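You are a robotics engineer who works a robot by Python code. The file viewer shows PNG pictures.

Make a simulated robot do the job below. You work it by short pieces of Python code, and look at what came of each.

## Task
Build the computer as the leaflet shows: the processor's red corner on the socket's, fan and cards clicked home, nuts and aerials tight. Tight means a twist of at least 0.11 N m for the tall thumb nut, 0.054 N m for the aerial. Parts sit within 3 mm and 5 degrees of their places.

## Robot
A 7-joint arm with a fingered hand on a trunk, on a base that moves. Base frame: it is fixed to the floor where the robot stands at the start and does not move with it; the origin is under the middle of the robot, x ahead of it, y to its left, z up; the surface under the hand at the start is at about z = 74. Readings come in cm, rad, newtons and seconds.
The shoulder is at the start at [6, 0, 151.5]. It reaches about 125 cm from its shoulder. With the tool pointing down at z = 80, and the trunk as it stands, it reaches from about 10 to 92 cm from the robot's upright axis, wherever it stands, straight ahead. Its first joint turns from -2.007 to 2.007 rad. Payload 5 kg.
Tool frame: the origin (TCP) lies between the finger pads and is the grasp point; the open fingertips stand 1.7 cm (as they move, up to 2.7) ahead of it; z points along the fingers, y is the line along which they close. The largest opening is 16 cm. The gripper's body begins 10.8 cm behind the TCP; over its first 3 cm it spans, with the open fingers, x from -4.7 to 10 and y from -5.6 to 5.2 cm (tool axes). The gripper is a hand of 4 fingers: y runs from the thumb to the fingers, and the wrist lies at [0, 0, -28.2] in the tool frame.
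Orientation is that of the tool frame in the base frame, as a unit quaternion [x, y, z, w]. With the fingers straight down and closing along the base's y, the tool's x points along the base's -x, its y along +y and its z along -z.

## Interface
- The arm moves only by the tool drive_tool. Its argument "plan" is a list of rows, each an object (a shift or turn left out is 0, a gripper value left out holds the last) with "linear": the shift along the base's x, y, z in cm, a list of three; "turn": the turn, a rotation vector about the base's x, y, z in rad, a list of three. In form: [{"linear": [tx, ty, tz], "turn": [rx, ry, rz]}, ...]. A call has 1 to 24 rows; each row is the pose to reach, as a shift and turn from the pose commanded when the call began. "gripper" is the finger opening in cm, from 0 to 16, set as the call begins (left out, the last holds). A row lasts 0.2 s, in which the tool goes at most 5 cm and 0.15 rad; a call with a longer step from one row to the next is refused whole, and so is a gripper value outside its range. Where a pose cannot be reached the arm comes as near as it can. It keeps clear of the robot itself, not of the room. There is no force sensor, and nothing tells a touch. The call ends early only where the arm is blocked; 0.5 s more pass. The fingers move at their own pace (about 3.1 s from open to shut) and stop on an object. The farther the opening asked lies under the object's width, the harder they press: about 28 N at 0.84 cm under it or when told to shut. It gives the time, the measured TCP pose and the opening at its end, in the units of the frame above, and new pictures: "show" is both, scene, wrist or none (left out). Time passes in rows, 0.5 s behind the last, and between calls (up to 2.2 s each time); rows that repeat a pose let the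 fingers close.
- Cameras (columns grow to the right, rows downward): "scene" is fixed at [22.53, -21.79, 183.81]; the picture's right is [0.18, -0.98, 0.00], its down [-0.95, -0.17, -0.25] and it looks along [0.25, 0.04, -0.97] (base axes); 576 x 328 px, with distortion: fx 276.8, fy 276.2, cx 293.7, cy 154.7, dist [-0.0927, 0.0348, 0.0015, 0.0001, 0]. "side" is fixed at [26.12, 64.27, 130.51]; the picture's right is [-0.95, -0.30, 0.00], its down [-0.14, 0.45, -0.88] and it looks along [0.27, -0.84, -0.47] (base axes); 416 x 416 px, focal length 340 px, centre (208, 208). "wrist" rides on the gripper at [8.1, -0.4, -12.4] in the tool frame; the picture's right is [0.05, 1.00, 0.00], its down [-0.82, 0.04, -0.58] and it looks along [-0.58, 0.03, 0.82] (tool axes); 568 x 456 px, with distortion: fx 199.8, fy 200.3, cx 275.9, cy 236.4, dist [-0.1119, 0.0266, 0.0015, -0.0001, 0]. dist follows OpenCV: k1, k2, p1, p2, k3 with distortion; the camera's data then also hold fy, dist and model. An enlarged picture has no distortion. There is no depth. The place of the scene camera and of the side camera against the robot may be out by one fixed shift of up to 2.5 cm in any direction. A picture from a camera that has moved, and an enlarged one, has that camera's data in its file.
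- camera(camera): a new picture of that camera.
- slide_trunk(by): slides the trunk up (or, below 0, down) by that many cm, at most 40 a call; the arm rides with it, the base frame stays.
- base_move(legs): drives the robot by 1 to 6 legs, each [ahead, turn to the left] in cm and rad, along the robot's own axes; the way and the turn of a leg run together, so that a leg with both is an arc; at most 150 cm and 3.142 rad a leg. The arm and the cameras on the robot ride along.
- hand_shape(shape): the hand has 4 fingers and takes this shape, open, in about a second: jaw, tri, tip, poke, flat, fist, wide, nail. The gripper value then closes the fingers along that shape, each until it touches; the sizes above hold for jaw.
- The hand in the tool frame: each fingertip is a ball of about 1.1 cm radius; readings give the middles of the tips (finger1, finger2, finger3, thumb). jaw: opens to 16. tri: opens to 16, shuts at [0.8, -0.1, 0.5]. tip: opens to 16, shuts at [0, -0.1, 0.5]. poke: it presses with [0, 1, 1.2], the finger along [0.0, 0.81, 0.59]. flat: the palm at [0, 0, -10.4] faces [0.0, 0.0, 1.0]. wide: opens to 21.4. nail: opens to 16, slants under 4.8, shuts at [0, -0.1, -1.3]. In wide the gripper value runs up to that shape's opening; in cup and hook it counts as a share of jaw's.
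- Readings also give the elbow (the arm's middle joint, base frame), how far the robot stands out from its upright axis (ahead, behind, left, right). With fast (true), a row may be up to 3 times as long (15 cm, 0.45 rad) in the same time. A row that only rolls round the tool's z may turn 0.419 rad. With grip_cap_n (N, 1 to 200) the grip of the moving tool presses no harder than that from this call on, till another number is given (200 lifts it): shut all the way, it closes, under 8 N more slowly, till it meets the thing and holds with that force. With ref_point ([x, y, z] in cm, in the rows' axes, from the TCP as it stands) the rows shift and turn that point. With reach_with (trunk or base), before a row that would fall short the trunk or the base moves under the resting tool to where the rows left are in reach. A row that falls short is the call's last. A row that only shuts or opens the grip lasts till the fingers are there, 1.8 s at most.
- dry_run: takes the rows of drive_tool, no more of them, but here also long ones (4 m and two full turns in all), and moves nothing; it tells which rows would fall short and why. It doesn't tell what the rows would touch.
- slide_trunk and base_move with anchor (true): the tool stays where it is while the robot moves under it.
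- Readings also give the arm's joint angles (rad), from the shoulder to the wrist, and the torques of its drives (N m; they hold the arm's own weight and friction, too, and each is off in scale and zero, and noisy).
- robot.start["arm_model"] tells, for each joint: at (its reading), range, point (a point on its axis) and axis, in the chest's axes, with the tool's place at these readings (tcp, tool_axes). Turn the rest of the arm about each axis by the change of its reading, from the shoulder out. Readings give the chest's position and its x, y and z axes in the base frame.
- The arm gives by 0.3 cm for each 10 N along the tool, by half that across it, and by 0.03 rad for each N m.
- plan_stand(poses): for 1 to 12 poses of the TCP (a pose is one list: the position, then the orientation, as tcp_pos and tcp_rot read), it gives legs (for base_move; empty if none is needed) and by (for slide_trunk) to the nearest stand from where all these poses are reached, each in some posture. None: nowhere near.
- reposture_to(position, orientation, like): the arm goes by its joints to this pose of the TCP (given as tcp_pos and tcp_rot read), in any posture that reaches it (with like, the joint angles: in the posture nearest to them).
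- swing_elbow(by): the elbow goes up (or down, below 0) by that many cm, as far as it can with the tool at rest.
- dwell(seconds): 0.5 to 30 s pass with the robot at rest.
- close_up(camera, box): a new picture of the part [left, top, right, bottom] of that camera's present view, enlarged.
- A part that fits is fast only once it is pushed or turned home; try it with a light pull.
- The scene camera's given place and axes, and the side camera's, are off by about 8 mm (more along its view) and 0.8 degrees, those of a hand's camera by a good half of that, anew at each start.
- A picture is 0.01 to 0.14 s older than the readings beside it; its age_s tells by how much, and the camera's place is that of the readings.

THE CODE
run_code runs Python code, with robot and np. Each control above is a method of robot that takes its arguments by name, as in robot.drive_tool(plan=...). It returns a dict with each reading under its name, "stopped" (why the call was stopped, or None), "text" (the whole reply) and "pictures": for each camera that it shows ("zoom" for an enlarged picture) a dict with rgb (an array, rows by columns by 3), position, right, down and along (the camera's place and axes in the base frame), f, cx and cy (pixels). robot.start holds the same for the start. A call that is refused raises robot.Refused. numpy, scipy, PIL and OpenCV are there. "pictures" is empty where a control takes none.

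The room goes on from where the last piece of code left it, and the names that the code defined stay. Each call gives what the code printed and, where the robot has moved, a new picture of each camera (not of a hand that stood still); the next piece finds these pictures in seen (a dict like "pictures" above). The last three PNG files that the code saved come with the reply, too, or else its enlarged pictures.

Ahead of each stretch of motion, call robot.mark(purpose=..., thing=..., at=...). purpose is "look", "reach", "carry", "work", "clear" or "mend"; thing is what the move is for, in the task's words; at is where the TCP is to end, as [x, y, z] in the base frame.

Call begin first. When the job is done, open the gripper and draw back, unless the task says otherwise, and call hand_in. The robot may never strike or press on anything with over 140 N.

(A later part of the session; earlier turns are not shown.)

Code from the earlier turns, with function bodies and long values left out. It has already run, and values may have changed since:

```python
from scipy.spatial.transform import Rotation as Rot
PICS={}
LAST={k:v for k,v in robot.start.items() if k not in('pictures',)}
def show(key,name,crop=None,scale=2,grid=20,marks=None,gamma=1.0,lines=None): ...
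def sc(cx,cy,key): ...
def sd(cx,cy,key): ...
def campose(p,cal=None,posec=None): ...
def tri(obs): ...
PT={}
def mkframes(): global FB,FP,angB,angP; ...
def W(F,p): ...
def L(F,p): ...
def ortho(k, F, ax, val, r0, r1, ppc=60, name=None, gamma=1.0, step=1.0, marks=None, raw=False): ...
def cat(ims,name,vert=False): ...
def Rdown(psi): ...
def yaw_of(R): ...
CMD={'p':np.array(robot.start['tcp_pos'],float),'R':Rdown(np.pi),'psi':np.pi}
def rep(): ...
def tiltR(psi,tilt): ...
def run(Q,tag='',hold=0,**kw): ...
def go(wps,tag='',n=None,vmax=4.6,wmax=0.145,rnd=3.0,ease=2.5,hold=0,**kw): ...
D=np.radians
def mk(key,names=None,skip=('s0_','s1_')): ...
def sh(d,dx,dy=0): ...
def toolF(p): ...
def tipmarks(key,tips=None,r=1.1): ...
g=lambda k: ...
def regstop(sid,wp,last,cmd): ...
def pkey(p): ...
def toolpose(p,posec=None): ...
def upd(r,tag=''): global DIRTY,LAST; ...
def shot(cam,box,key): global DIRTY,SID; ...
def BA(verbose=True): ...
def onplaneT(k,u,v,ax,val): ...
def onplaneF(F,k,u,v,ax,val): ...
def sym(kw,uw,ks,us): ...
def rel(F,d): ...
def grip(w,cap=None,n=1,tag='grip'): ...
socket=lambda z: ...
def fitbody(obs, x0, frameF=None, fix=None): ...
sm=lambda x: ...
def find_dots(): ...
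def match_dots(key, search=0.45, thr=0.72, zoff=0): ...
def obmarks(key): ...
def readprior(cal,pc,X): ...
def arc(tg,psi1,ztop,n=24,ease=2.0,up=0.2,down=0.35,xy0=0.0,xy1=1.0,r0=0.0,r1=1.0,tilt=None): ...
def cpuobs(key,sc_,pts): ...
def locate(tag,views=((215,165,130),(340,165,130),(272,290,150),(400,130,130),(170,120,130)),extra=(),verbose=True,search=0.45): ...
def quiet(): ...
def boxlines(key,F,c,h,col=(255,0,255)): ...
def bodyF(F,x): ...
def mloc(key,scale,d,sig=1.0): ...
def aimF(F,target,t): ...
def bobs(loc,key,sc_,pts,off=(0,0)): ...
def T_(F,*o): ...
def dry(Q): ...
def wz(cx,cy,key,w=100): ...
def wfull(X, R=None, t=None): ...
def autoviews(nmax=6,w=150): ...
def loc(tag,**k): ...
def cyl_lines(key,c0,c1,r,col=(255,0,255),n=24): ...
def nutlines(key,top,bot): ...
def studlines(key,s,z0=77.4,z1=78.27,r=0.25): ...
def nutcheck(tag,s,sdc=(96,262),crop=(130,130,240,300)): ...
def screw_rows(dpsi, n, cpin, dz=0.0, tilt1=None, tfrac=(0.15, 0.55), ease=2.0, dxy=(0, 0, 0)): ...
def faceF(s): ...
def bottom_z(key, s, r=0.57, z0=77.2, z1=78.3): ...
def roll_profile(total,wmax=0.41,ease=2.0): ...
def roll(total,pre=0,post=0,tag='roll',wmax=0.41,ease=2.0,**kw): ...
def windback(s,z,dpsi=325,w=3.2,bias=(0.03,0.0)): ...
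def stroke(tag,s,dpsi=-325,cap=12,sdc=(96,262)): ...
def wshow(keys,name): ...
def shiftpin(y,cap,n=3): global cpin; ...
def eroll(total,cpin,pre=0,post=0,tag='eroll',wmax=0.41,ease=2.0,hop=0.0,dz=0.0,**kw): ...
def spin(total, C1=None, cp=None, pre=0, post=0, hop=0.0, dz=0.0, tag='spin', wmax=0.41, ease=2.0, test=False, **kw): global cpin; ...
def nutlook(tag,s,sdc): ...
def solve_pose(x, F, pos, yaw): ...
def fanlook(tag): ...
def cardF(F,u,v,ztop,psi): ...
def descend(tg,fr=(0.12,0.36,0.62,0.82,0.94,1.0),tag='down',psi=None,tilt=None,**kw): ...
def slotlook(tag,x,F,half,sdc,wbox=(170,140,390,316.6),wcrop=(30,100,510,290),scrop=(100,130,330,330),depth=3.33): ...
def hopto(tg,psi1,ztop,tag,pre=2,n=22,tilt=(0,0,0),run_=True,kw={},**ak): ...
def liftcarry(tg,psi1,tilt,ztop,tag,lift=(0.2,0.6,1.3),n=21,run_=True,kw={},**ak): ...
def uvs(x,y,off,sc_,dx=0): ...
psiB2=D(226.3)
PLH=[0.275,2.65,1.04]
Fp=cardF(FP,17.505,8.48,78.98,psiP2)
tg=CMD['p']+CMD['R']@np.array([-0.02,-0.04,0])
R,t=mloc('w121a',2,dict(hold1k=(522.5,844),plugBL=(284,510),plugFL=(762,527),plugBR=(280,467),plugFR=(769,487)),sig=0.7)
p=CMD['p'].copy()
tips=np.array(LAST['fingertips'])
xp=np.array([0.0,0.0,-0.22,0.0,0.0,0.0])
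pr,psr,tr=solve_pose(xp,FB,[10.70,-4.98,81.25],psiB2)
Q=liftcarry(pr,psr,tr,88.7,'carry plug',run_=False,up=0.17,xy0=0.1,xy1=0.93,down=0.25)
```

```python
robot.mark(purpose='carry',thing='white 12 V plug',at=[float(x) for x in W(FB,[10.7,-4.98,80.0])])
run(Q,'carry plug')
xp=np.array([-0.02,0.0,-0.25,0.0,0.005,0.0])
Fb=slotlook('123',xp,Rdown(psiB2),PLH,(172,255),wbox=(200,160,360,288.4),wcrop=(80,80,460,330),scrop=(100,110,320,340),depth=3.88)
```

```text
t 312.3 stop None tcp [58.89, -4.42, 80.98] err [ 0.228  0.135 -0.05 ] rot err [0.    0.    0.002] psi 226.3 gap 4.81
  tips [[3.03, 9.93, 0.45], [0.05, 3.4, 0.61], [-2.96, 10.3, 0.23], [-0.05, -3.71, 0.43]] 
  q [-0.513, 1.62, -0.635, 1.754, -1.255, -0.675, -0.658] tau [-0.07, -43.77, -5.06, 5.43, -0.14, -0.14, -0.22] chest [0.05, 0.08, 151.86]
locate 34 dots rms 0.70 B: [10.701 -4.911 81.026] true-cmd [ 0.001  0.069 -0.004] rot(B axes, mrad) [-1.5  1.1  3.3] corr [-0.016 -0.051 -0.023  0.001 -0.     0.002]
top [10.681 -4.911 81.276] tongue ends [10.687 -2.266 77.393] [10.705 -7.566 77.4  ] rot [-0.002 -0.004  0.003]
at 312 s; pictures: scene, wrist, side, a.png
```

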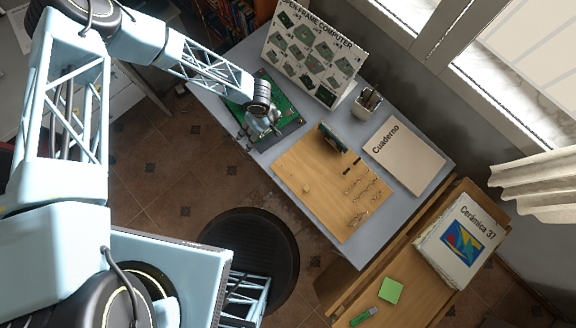

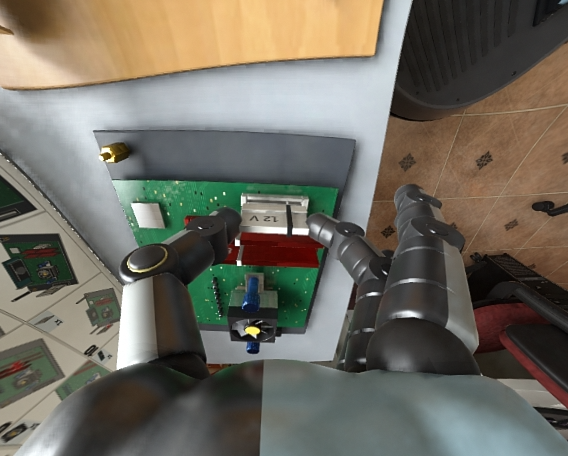

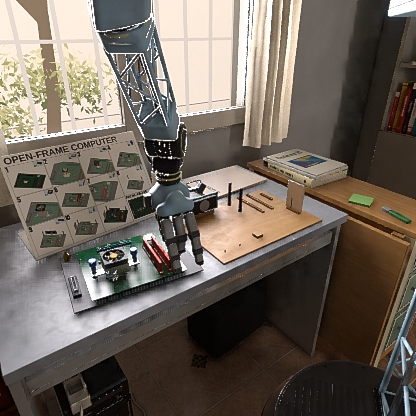

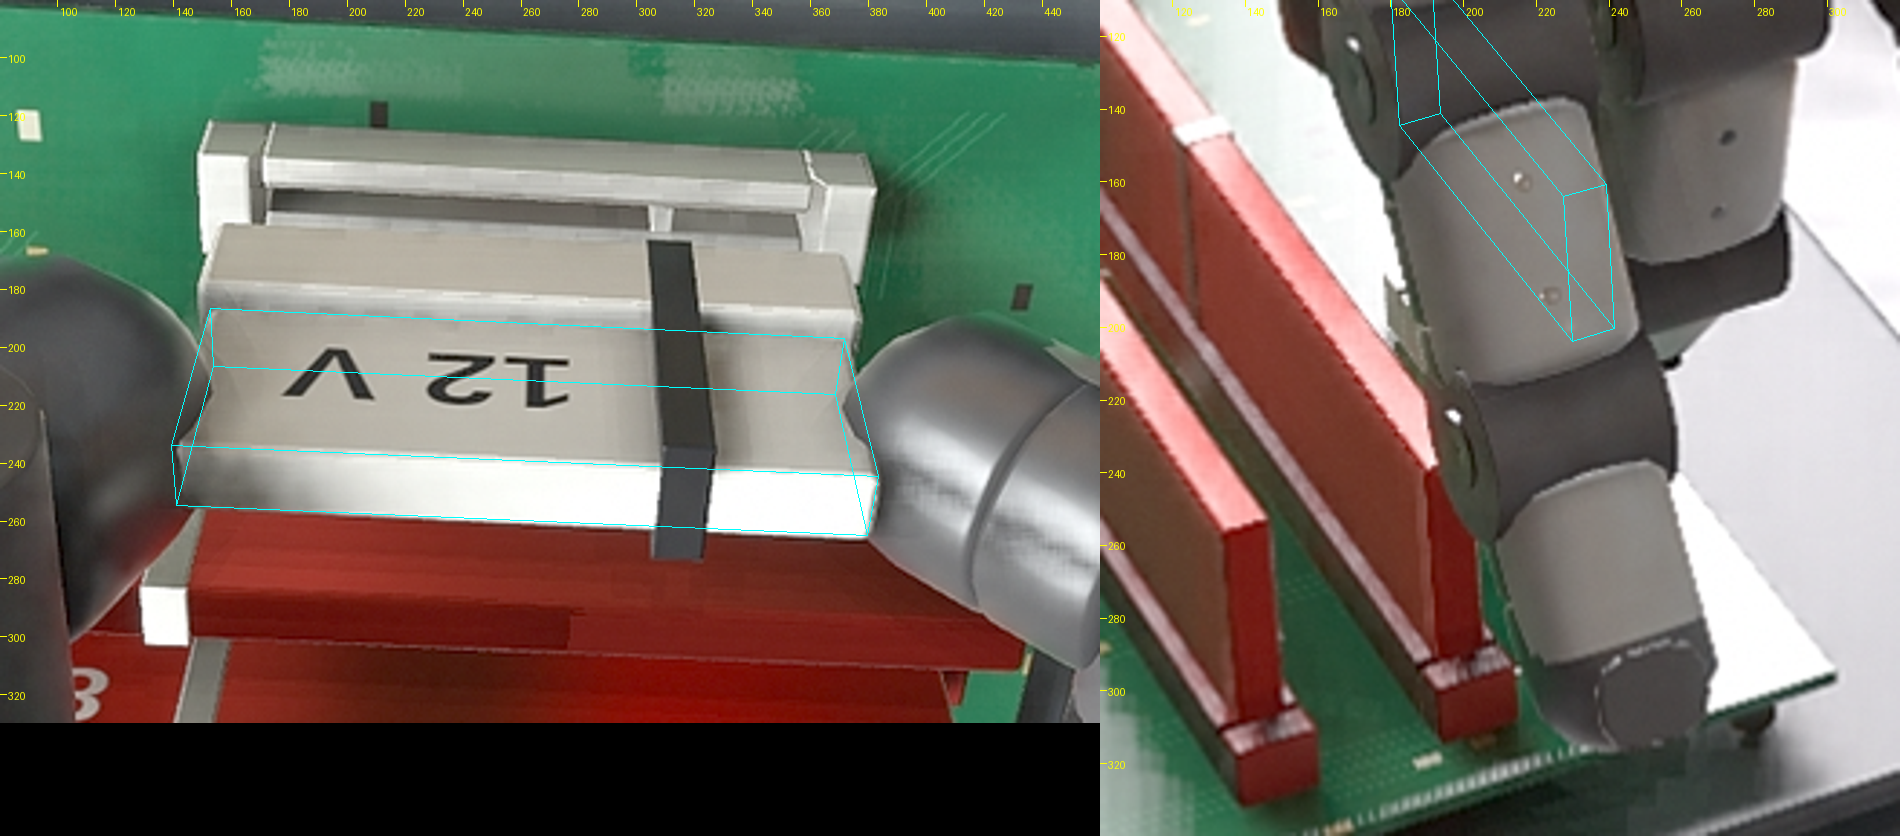

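```python
tg=rel(FB,[0.05,-0.08,-1.08])
descend(tg,fr=(0.1,0.3,0.52,0.76,1.0),tag='plug in',psi=CMD['psi']-0.002)
R,t=loc('w124');c=L(FB,t+R@xp[:3]);print('top',c)
shot('wrist',[200,160,360,288.4],'w124a')
if c[2]<80.58 and abs(c[0]-10.70)<0.15:
    p0=CMD['p'].copy();d=FB[1]@np.array([0.5*(10.70-c[0])+0.04,-0.2,0]);t0=CMD['tilt'].copy();dz=1.45
    robot.mark(purpose='work',thing='white 12 V plug',at=[float(x) for x in p0+d+[0,0,-dz]])
    run(np.array([np.r_[p0+d*f+[0,0,-dz*f],CMD['psi'],t0] for f in (0.0,0.05,0.15,0.3,0.48,0.66,0.84,1.0)]),'press plug',gripper=0,grip_cap_n=28)
R,t=loc('w125');shot('wrist',[200,160,360,288.4],'w125a')
cat([cat([show(k,None,crop=(100,100,440,300),scale=2.6,gamma=0.8) for k in ['w124a','w125a']],None),cat([ortho(k,FB,0,11.2,(-8.8,-1.2),(75.5,81),115,step=0.5) for k in ['w124a','w125a']],None)],'a.png',vert=True)
```

```text
t 313.5 stop None tcp [58.76, -4.51, 80.31] err [0.19  0.025 0.36 ] rot err [ 0.001 -0.002  0.004] psi 226.2 gap 4.83
  tips [[3.03, 9.93, 0.45], [0.05, 3.4, 0.61], [-2.96, 10.3, 0.23], [-0.05, -3.71, 0.43]] 
  q [-0.51, 1.632, -0.63, 1.742, -1.246, -0.672, -0.661] tau [0.29, -38.89, -2.3, 4.1, -0.07, -0.07, -0.22] chest [-0.0, 0.08, 151.87]
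locate 33 dots rms 0.72 B: [10.828 -4.948 80.278] true-cmd [0.078 0.112 0.328] rot(B axes, mrad) [-0.6  1.3  4.2] corr [-0.103 -0.139 -0.032  0.001  0.     0.002]
top [10.808 -4.948 80.528]
t 315.4 stop None tcp [58.82, -4.53, 79.38] err [ 0.385 -0.143  0.88 ] rot err [ 0.002 -0.004  0.004] psi 226.2 gap 4.87
  tips [[2.92, 9.44, 0.54], [0.01, 3.47, 0.51], [-3.02, 10.25, 0.12], [0.02, -3.58, 0.35]] 
  q [-0.504, 1.648, -0.623, 1.723, -1.241, -0.665, -0.66] tau [-0.87, -31.18, 0.81, 3.15, 0.04, 0.1, -0.07] chest [-0.1, 0.06, 151.82]
locate 30 dots rms 0.73 B: [10.789 -4.913 79.299] true-cmd [0.053 0.347 0.799] rot(B axes, mrad) [-0.1  3.6  4.1] corr [-0.075 -0.096  0.048  0.001 -0.     0.001]
at 315 s; pictures: scene, wrist, side, a.png
```

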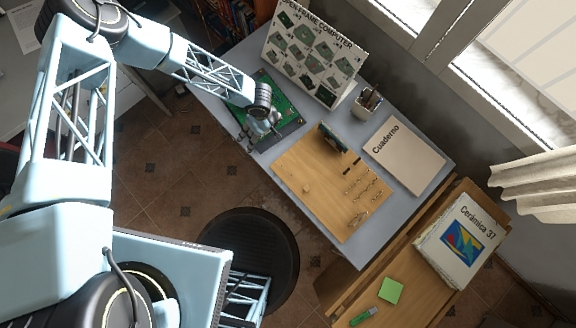

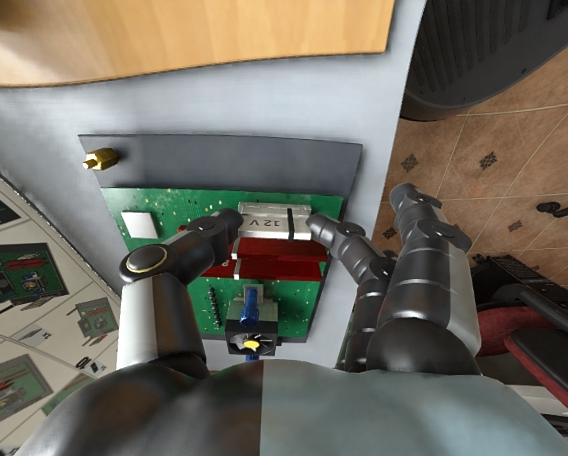

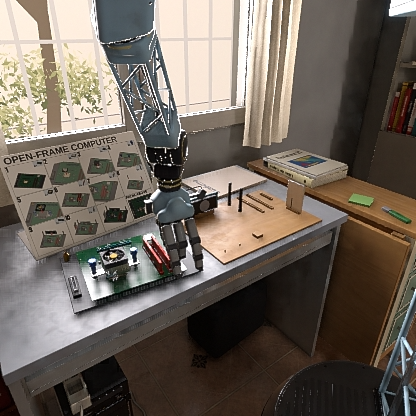

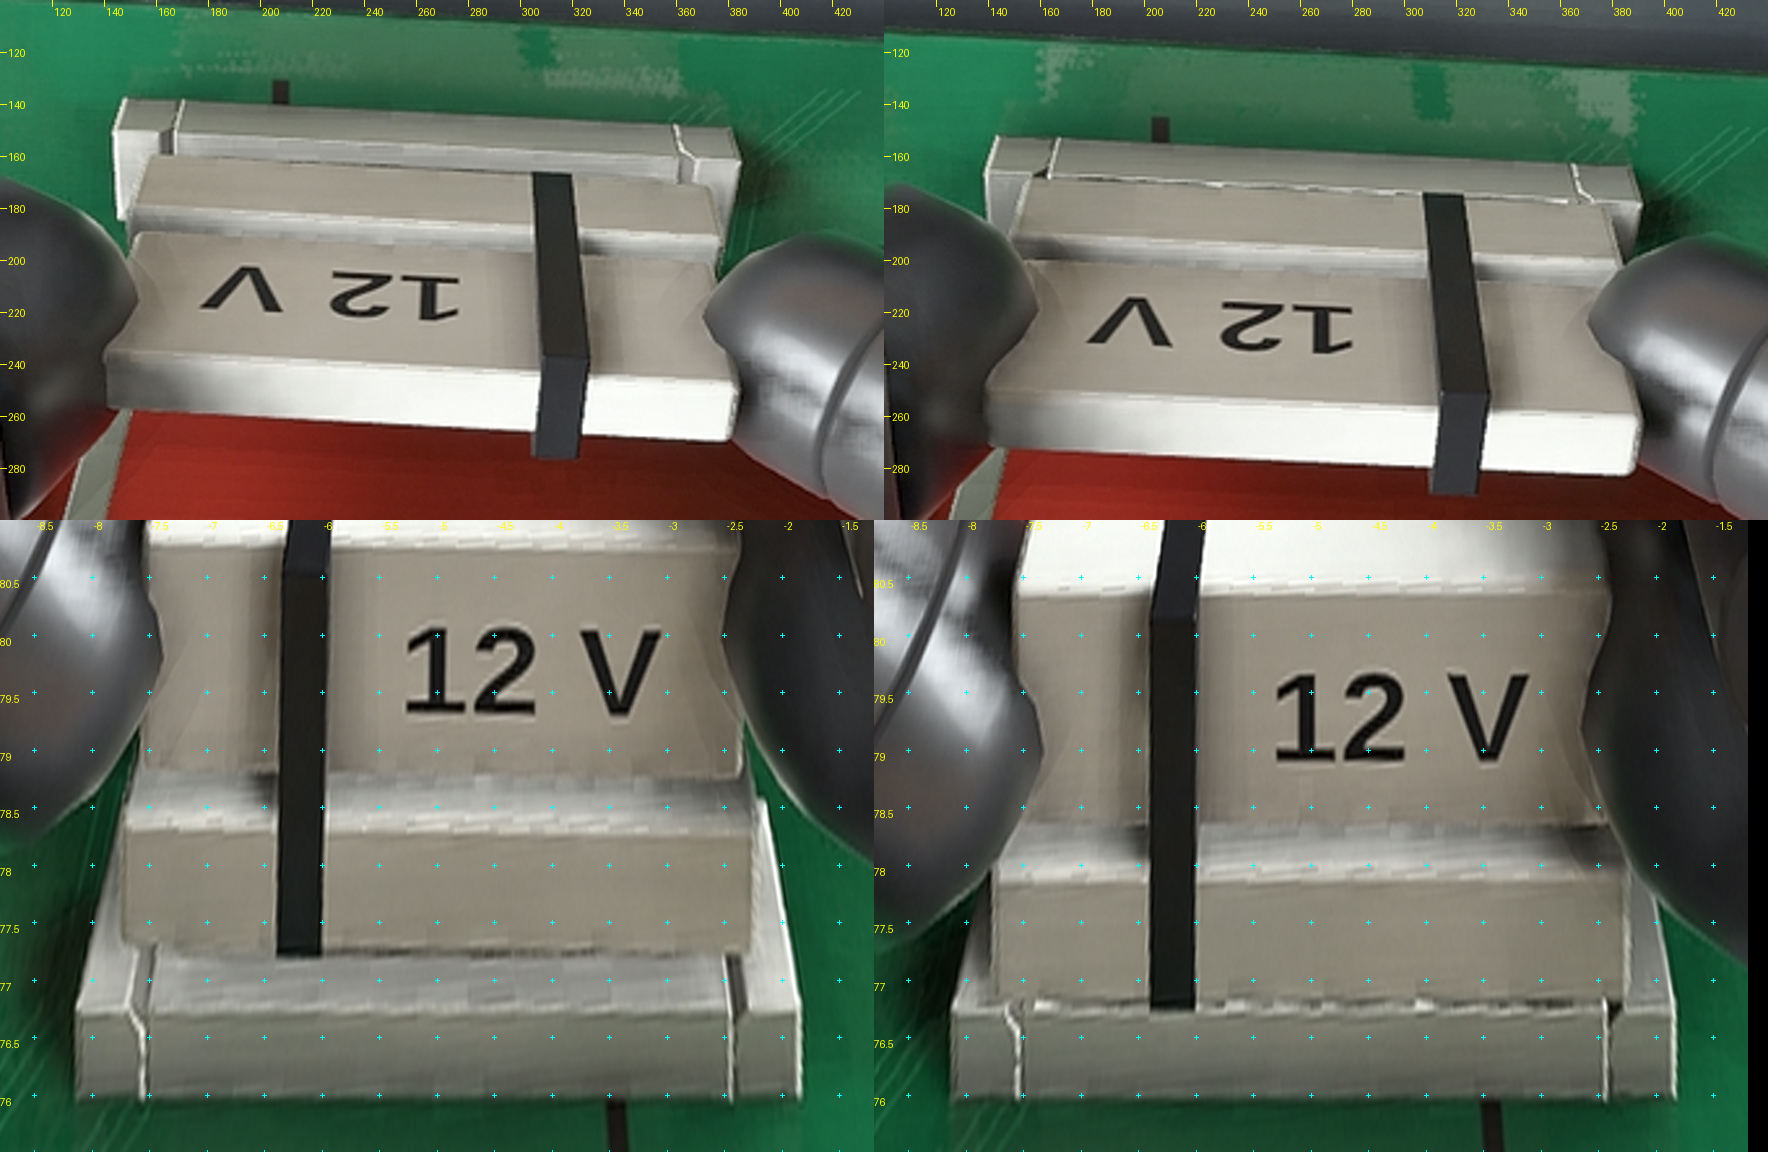

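```python
p1=CMD['p'].copy();d=FB[1]@np.array([-0.04,0.2,0])
run(np.array([np.r_[(p1+d*f)[:2],z,CMD['psi'],t0] for z,f in ((78.9,0.6),(79.25,1))]),'unload')
p1=CMD['p'].copy()
run(np.array([np.r_[p1[:2],z,CMD['psi'],t0] for z in (79.27,79.35,79.5,79.75,80.0,80.15)]),'pull plug',gripper=0,grip_cap_n=4)
R,t=loc('w126');shot('wrist',[200,160,360,288.4],'w126a');shot('wrist',[70,125,150,189.2],'w126p');sd(167,230,'sd126p');sd(66,255,'sd126q');sc(296,120,'sc126p');sc(245,75,'sc126q')
cat([ortho('w126a',FB,0,11.2,(-8.8,-1.2),(75.5,81),115,step=0.5),show('w126p',None,scale=1.6,gamma=0.7)],'a.png')
cat([show('sd126p',None,crop=(150,150,270,270),scale=5),show('sd126q',None,crop=(150,150,270,270),scale=5),show('sc126p',None,crop=(230,100,350,220),scale=5)],'b.png')
```

```text
t 316.1 stop None tcp [58.76, -4.49, 79.31] err [0.153 0.006 0.06 ] rot err [0.004 0.002 0.004] psi 226.2 gap 4.87
  tips [[2.92, 9.44, 0.54], [-0.04, 3.42, 0.63], [-3.02, 10.25, 0.12], [0.02, -3.58, 0.35]] 
  q [-0.503, 1.642, -0.623, 1.726, -1.246, -0.667, -0.66] tau [-0.68, -39.45, -4.63, 4.18, 0.13, 0.27, -0.03] chest [0.02, -0.04, 151.8]
t 317.8 stop None tcp [58.66, -4.49, 80.0] err [ 0.053  0.006 -0.15 ] rot err [0.002 0.001 0.006] psi 226.2 gap 4.78
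  tips [[3.07, 10.08, 0.12], [-0.02, 3.64, 0.68], [-2.98, 10.7, -0.14], [0.05, -3.86, 0.4]] 
  q [-0.506, 1.634, -0.627, 1.738, -1.246, -0.667, -0.663] tau [-0.83, -44.84, -6.91, 5.9, 0.0, 0.23, -0.03] chest [0.1, -0.09, 151.95]
locate 32 dots rms 0.74 B: [10.837 -4.933 79.989] true-cmd [ 0.141  0.127 -0.161] rot(B axes, mrad) [-1.4  1.3  5. ] corr [-0.026 -0.068 -0.077  0.001  0.001  0.001]
at 318 s; pictures: scene, wrist, side, a.png, b.png
```

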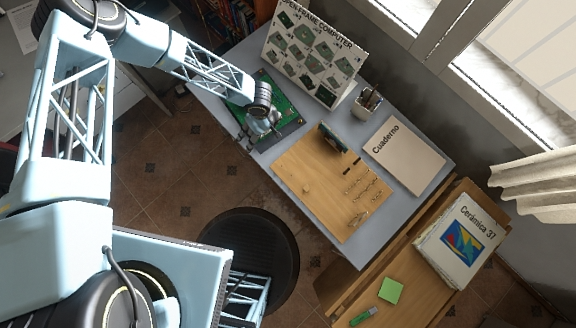

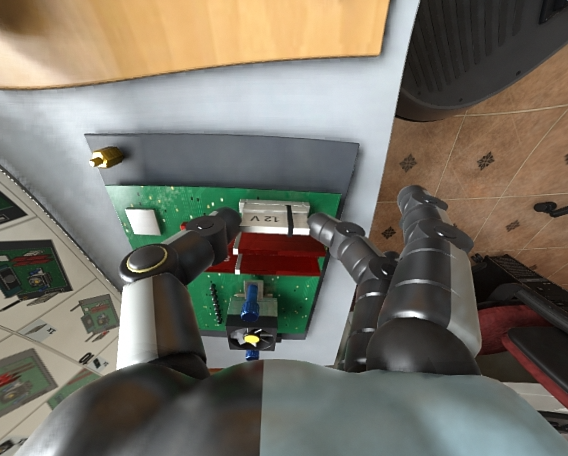

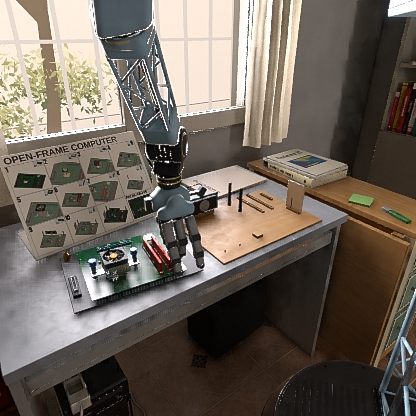

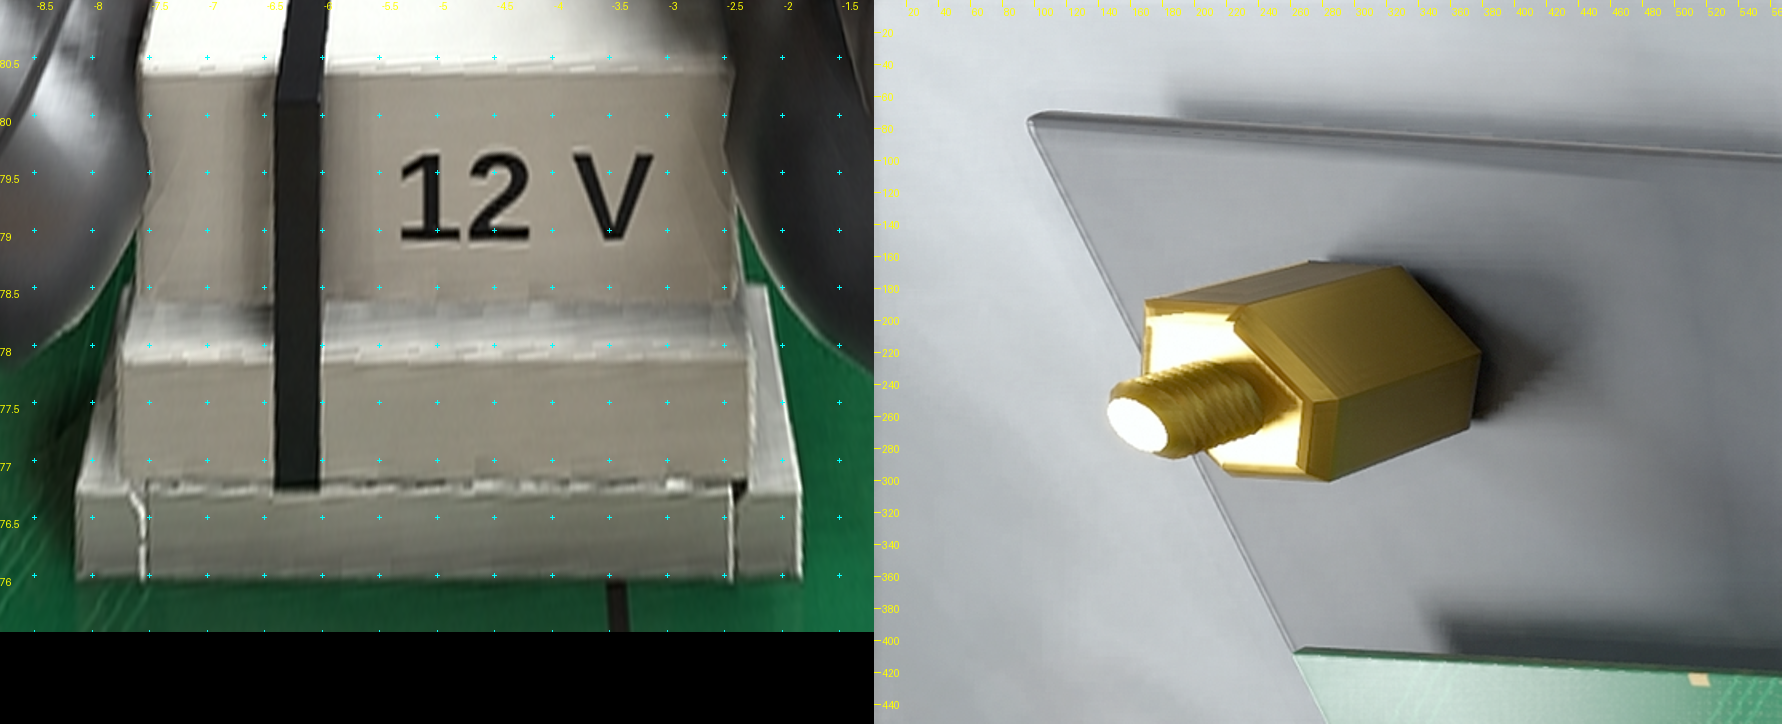

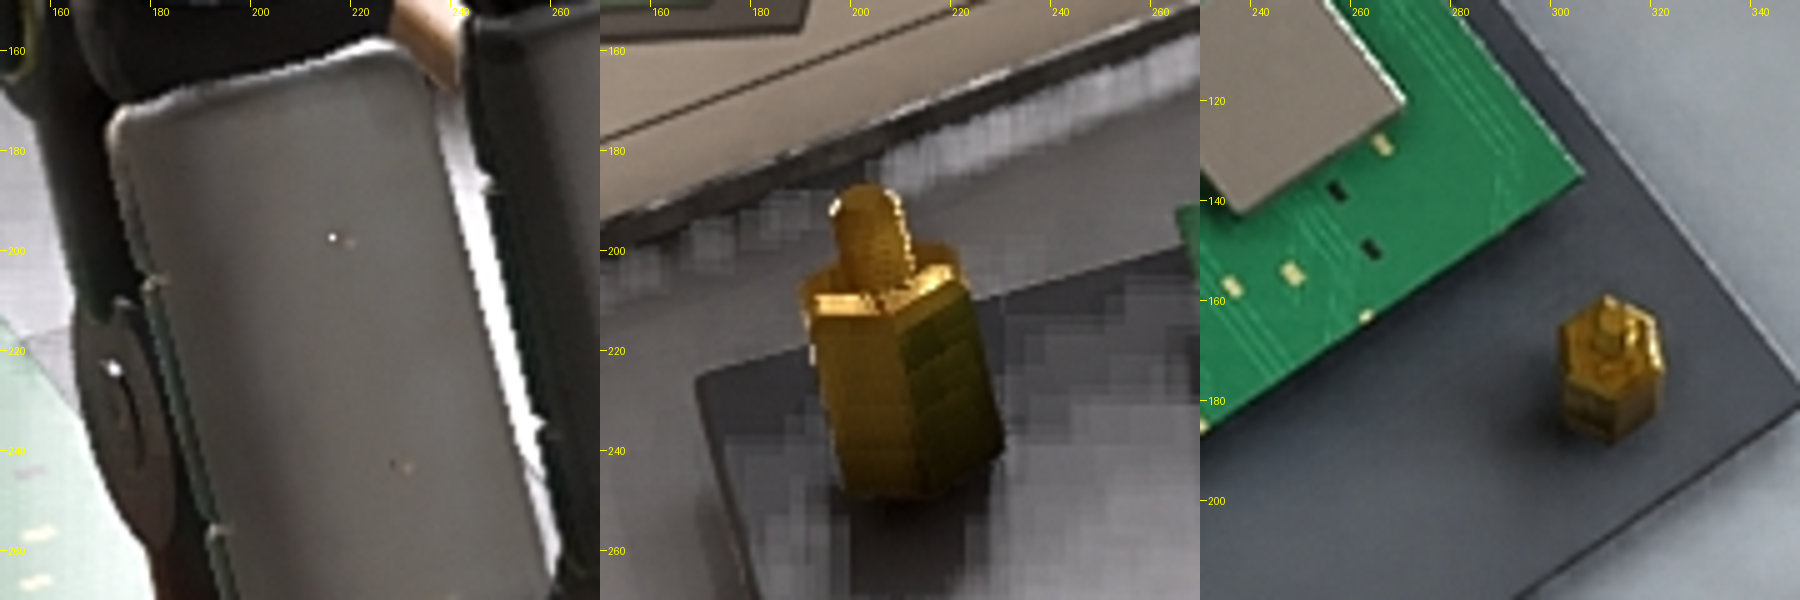

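```python
X=tri([('w126p',164.4,265.6),('sc126p',312,160.8),('sd114b',266,49)]);print('post R tip',L(FB,X));PT['postR']=X;print('post L',L(FB,PT['postL']))
POST=dict(L=np.array([-14.79,9.46]),R=L(FB,X)[:2])
def faceX(F,s,key):
    c=W(F,[s[0],s[1],0]);c[2]=0;d=c-campose(PICS[key])[1];d[2]=0;d/=np.linalg.norm(d)
    return (c,np.array([[d[1],d[0],0],[-d[0],d[1],0],[0,0,1.]]))
ims=[ortho('sd104r',faceX(FP,[1.96,5.45],'sd104r'),1,0,(-1.2,1.2),(74,84.6),85,step=0.5,gamma=0.6),ortho('w92b',faceX(FP,[1.96,5.45],'w92b'),1,0,(-1.2,1.2),(74,84.6),85,step=0.5,gamma=0.6),ortho('w121a' if 0 else 'w120a',faceX(FP,[1.96,5.45],'w120a'),1,0,(-1.2,1.2),(74,84.6),85,step=0.5,gamma=0.6)]
ims+=[ortho(k,faceX(FB,POST[s_],k),1,0,(-1.2,1.2),(74.2,78.7),200,step=0.25,gamma=0.7) for k,s_ in [('w126p','R'),('sd126q','L')]]
cat(ims,'a.png')
cat([show('w92b',None,scale=1.6,gamma=0.6),show('w105c',None,scale=1.6,gamma=0.6)],'b.png')
```

```text
post R tip [14.733  9.514 77.901]
post L [-14.79    9.462  77.929]
at 318 s; pictures: a.png, b.png
```

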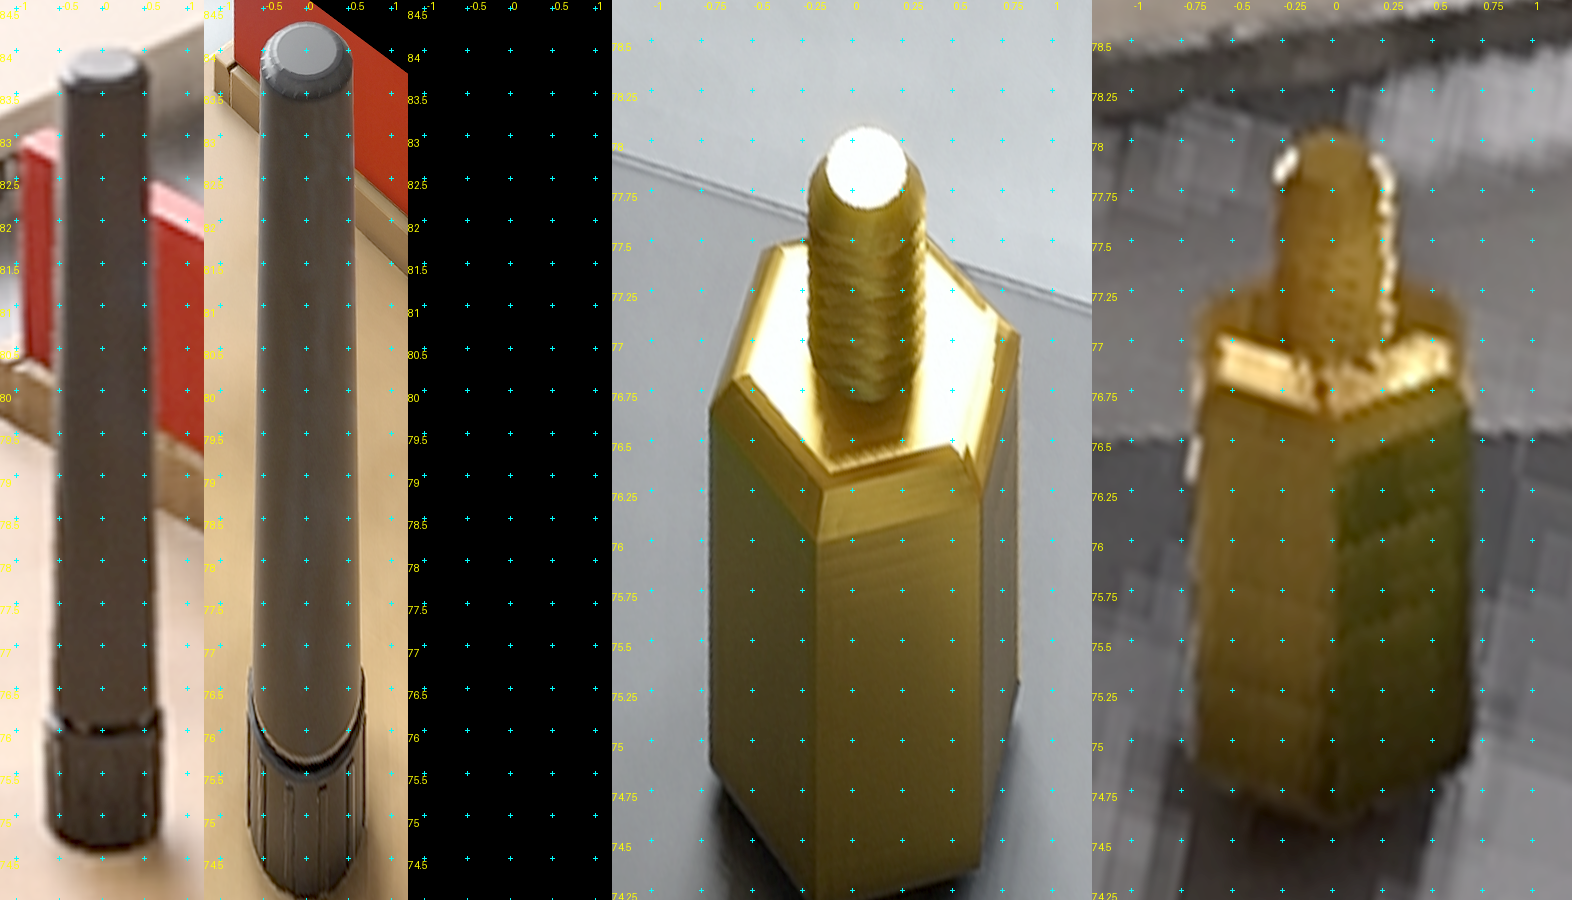

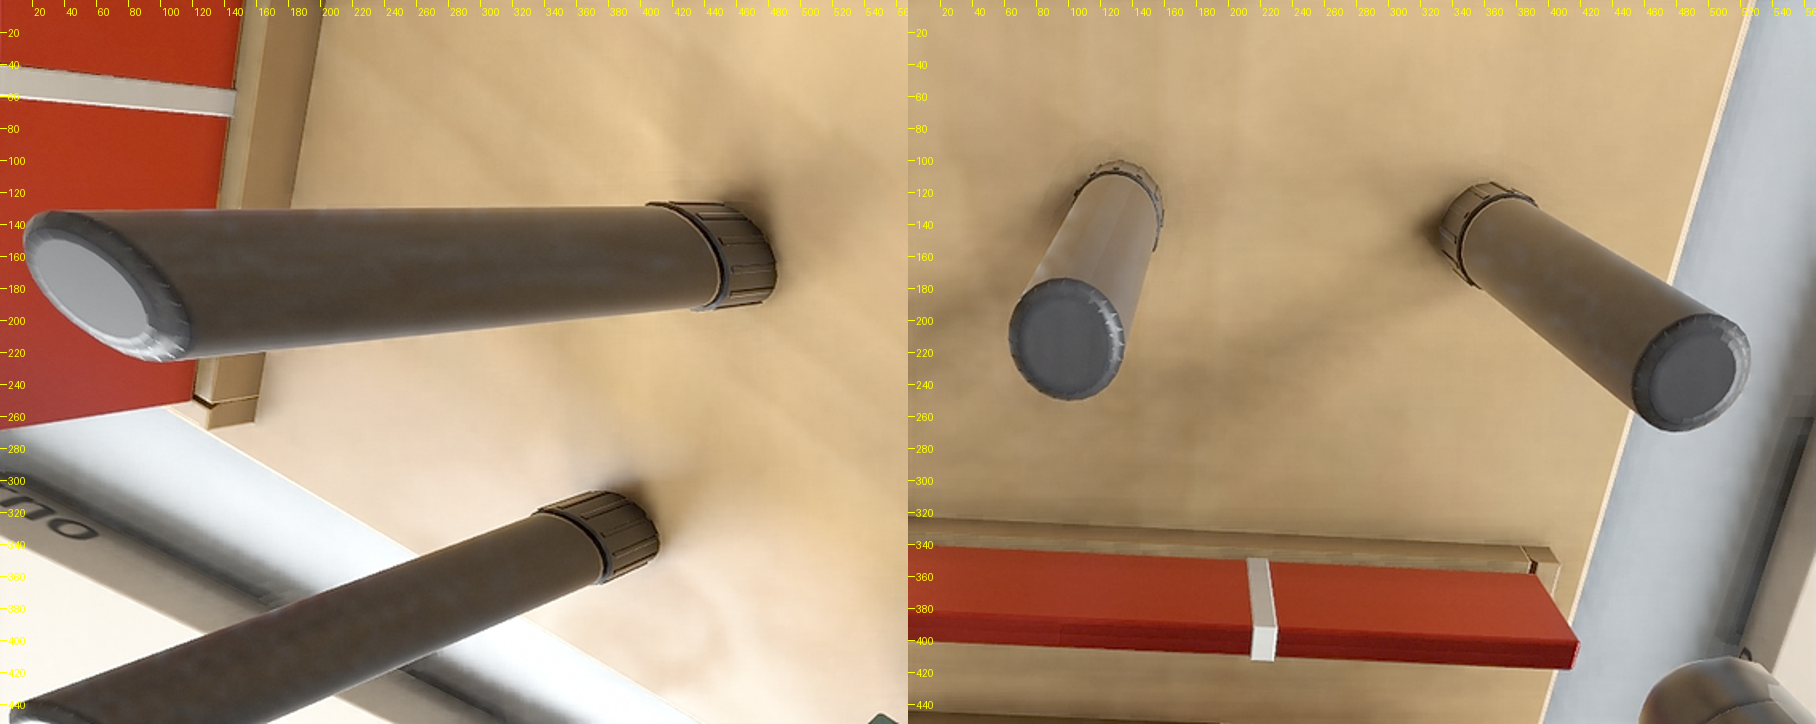

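```python
POST['R']=np.array([14.76,9.50])
psiA=D(323.24);tA=np.array([-0.08,0,0]);cpA=np.array([0,0.1,0.5])
tg=W(FP,[1.96+0.08,5.45,78.0])-tiltR(psiA,tA)@cpA
Q=hopto(tg,psiA,87.3,'to aerial',pre=0,n=24,run_=False,tilt=tA,up=0.2,xy0=0.08,xy1=0.72,down=0.3,r0=0.1,r1=0.7)
# reach at the left post
pl=W(FB,[-14.79,9.46,81.0]);print(pl)
print(robot.dry_run(plan=[dict(linear=[float(x) for x in pl-CMD['p']+[0,0,6]],turn=[0,0,float(D(400)-CMD['psi'])/2]),dict(linear=[float(x) for x in pl-CMD['p']],turn=[0,0,float(D(400)-CMD['psi'])]),dict(linear=[float(x) for x in pl-CMD['p']],turn=[0,0,float(D(230)-CMD['psi'])]),dict(linear=[float(x) for x in pl-CMD['p']],turn=[0,0,float(D(60)-CMD['psi'])])])['text'])
```

```text
arc max step 3.65 cm 0.123 rad
[[-31.9  -6.6  80.4 226.2]
 [-31.9  -6.6  81.9 226.2]
 [-31.7  -6.6  84.2 227.6]
 [-30.7  -6.2  86.3 234.6]
 [-29.   -5.6  87.3 241.7]
 [-26.7  -4.8  87.3 248.7]
 [-23.9  -3.8  87.3 255.7]
 [-20.8  -2.6  87.3 262.8]
 [-17.4  -1.4  87.3 269.8]
 [-14.   -0.2  87.3 276.8]
 [-10.6   1.   87.3 283.9]
 [ -7.3   2.1  87.3 290.9]
 [ -4.4   3.2  87.3 297.9]
 [ -1.9   4.1  87.3 305. ]
 [  0.1   4.8  87.3 312. ]
 [  1.4   5.3  87.3 319. ]
 [  1.9   5.4  87.2 323.2]
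 [  1.9   5.4  86.4 323.2]
 [  1.9   5.4  84.8 323.2]
 [  1.9   5.4  83.  323.2]
 [  1.9   5.4  81.1 323.2]
 [  1.9   5.4  79.6 323.2]
 [  1.9   5.4  78.6 323.2]
 [  1.9   5.4  78.5 323.2]]
every row is in reach
[86.712  3.898 81.   ]
would fall short: row 4 (row 4: joint 7 at its end (1 is at the shoulder); short by 0.0 cm and 0.209 rad; another posture of the arm reaches the last pose; with reach_with the robot looks for a place from which the rows are in reach)
fingertips at the last pose, as now bent (base frame): [[97.1, 1.4, 80.9], [90.0, 2.1, 80.3], [94.6, -4.1, 81.1], [83.5, 5.8, 80.6]]
at 318 s; pictures: scene, wrist, side
```

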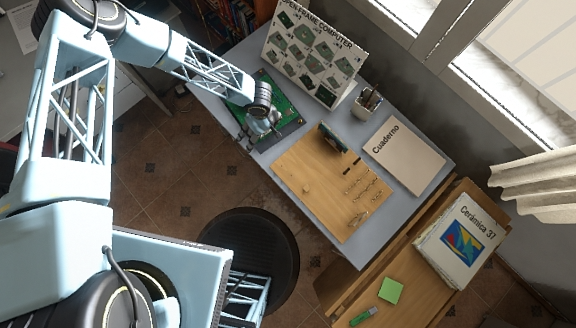

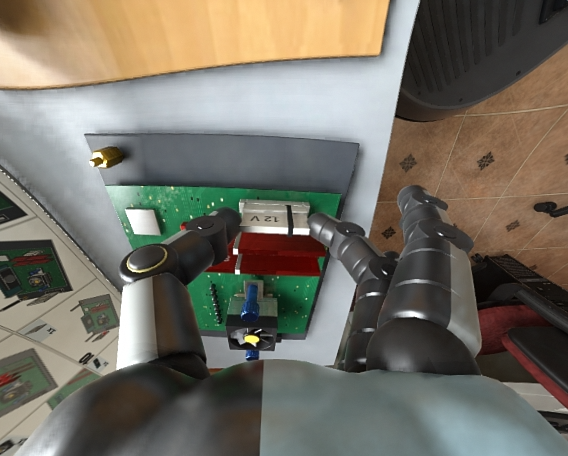

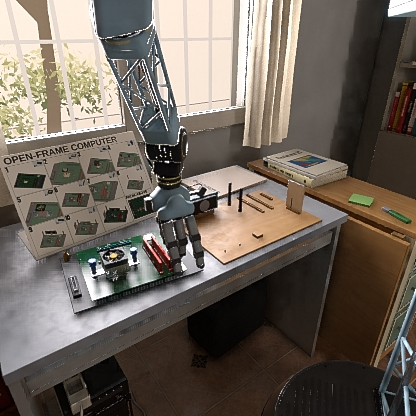

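```python
robot.mark(purpose='clear',thing='white 12 V plug',at=[float(x) for x in CMD['p']])
upd(robot.hand_shape(shape='jaw'),'jaw');rep()
robot.mark(purpose='reach',thing='first aerial',at=[float(x) for x in tg])
run(Q,'to aerial1',gripper=2.9)
def aerlines(key,bot,ax,col=(255,0,255)):
    return cyl_lines(key,bot,bot+1.4*ax,0.68,col)+cyl_lines(key,bot+1.4*ax,bot+9.03*ax,0.57,(0,255,255))
shot('wrist',[190,160,370,304.5],'w127a');shot('wrist',[200,20,400,180.6],'w127b');sd(236,195,'sd127a');sd(165,255,'sd127b')
b0=W(FP,[1.96,5.45,74.85]);b1=W(FP,[1.96,11.41,74.85]);up=np.array([0,0,1.])
cat([show('w127a',None,scale=1.6,gamma=0.6,lines=aerlines('w127a',b0,up)),show('w127b',None,scale=1.6,gamma=0.6,lines=aerlines('w127b',b1,up))],'a.png')
cat([show('sd127a',None,scale=2,gamma=0.6),show('sd127b',None,scale=2,gamma=0.8)],'b.png')
```

```text
t 318.7 stop None tcp [58.81, -4.46, 80.21] err [0.203 0.036 0.06 ] rot err [ 0.003 -0.001  0.006] psi 226.2 gap 15.99
  tips [[2.98, 9.11, 0.53], [-0.02, 8.79, 0.79], [-3.0, 9.11, 0.56], [-0.04, -8.87, 0.64]] 
  q [-0.506, 1.63, -0.627, 1.742, -1.246, -0.667, -0.665] tau [-1.07, -42.31, -6.65, 5.4, 0.14, 0.02, -0.09] chest [0.06, -0.1, 151.95]
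t 323.9 stop None tcp [48.31, -38.8, 78.42] err [ 0.276  0.032 -0.07 ] rot err [-0.001 -0.001  0.   ] psi 323.2 gap 2.88
  tips [[2.97, 2.58, 0.59], [-0.09, 2.46, 0.54], [-3.01, 2.46, 0.52], [-0.01, -2.71, 0.4]] 
  q [-0.108, 1.925, -0.965, 1.607, -1.171, -0.953, -2.644] tau [-0.97, -38.09, -8.79, 8.96, -0.09, 0.18, -0.22] chest [0.03, -0.01, 151.82]
at 324 s; pictures: scene, wrist, side, a.png, b.png
```

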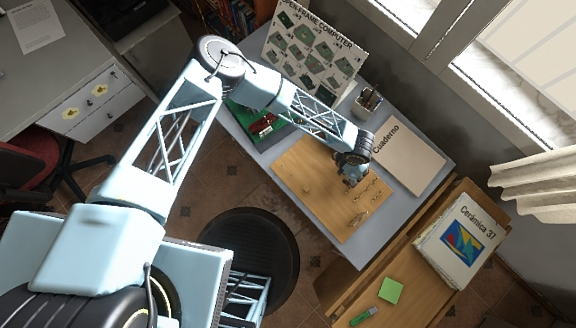

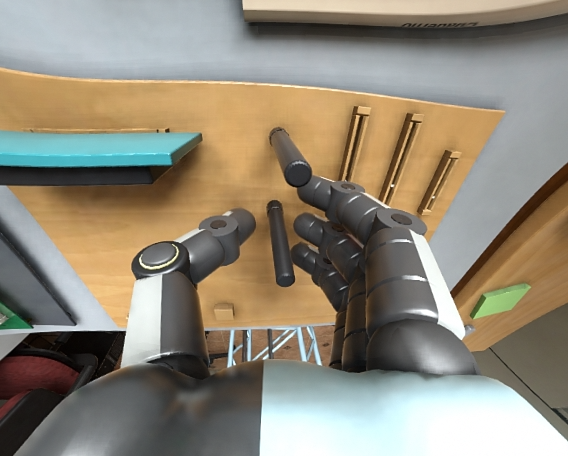

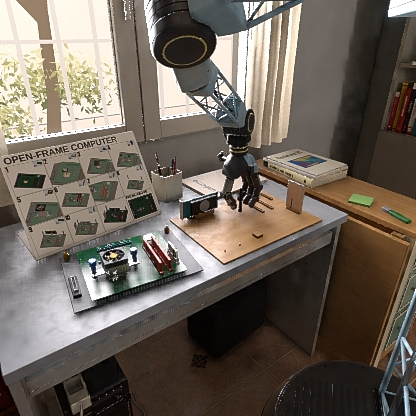

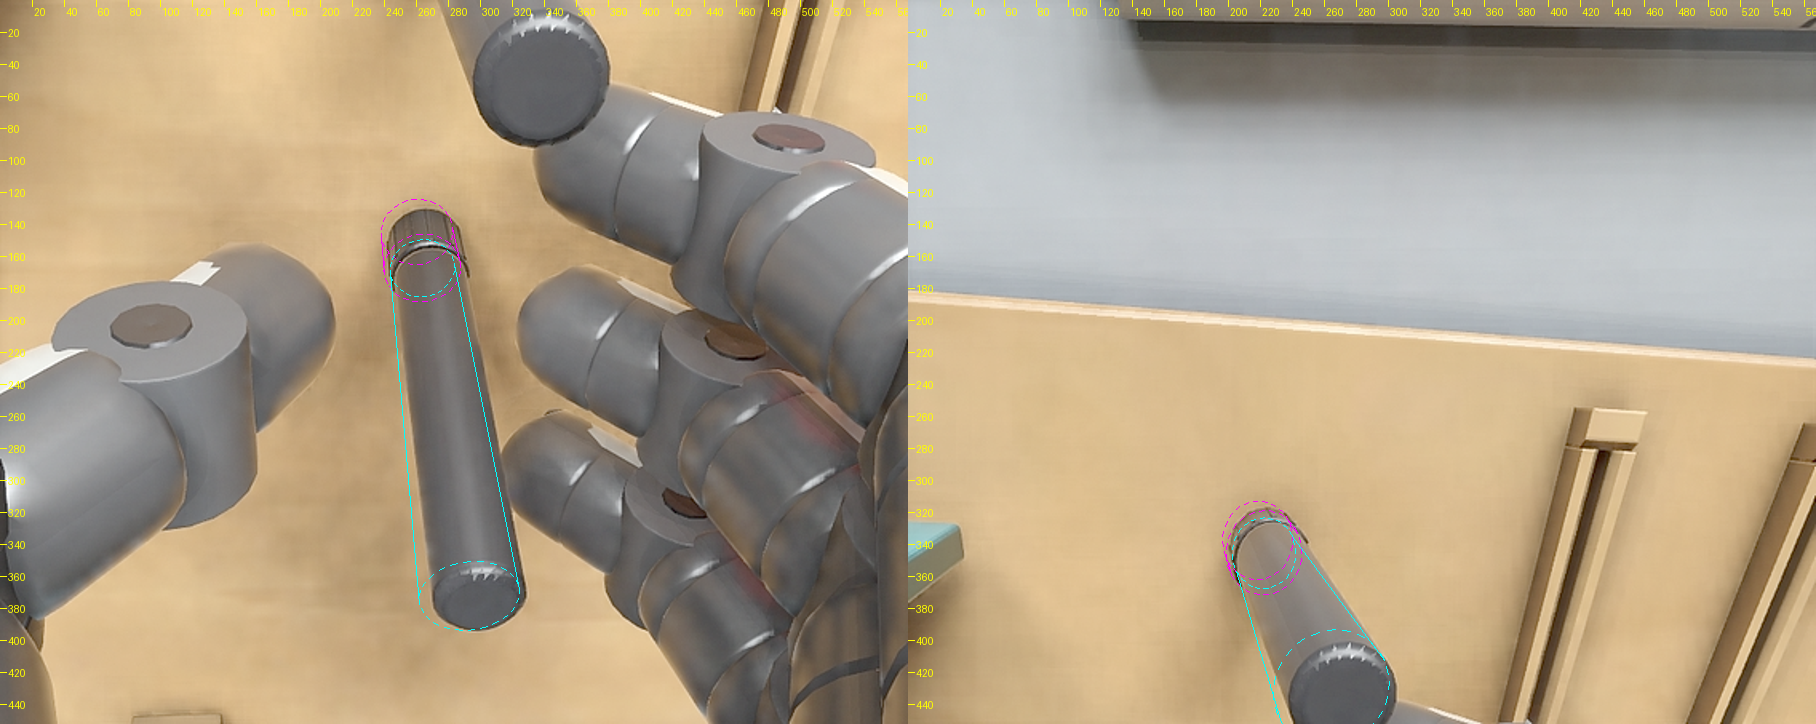

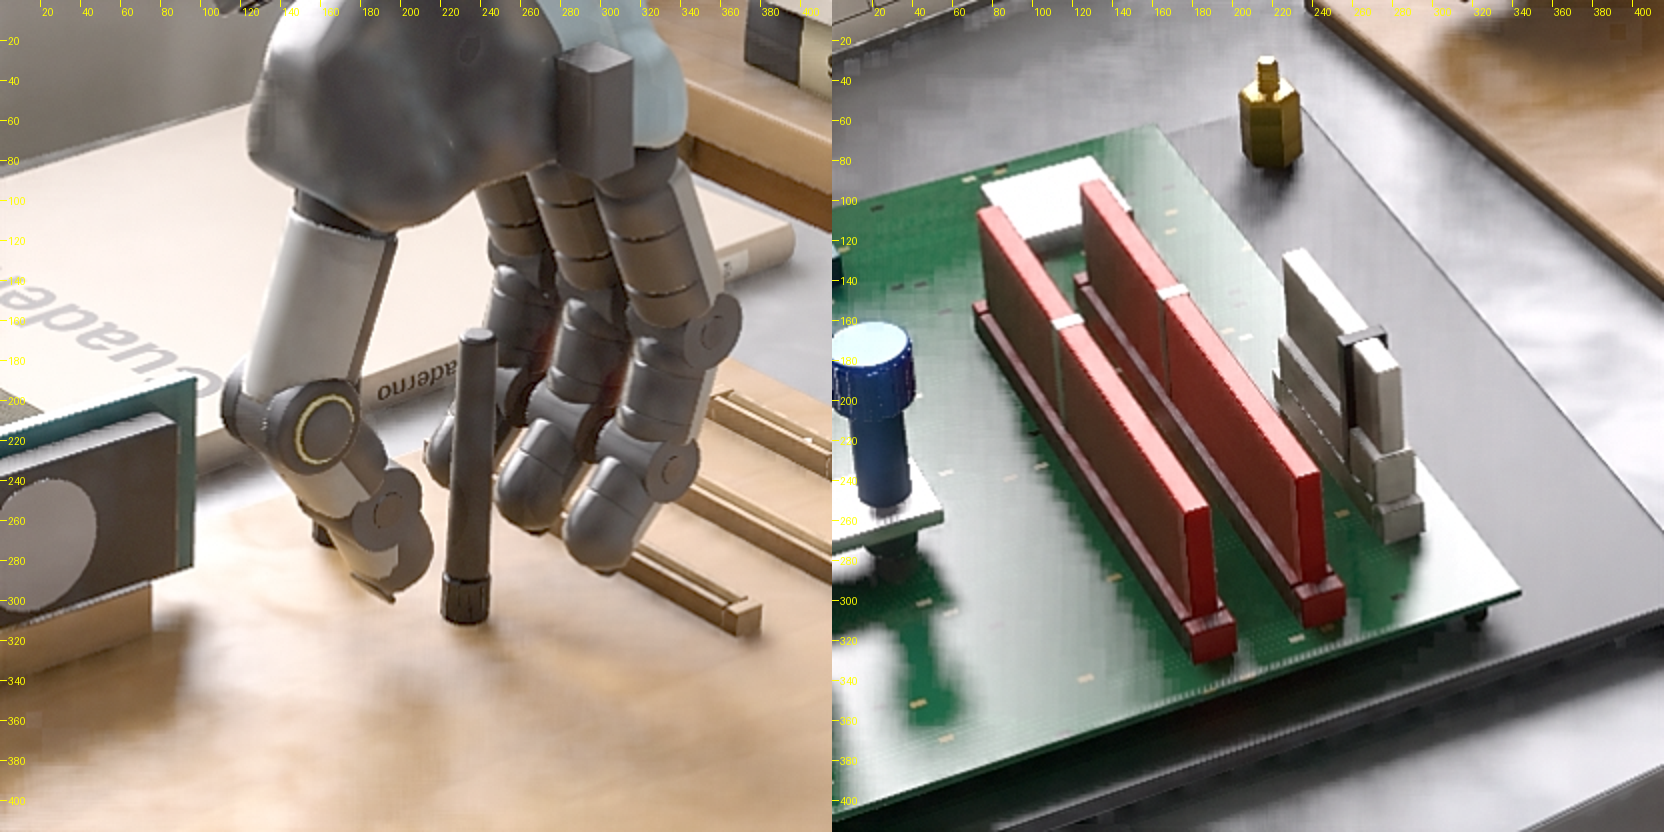

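```python
shot('wrist',[270,110,430,238.4],'w127c')
show('w127c','a.png',scale=2,gamma=0.6,marks=mk('w127c',names=('hold','aer')))
```

```text
at 324 s; pictures: a.png
```

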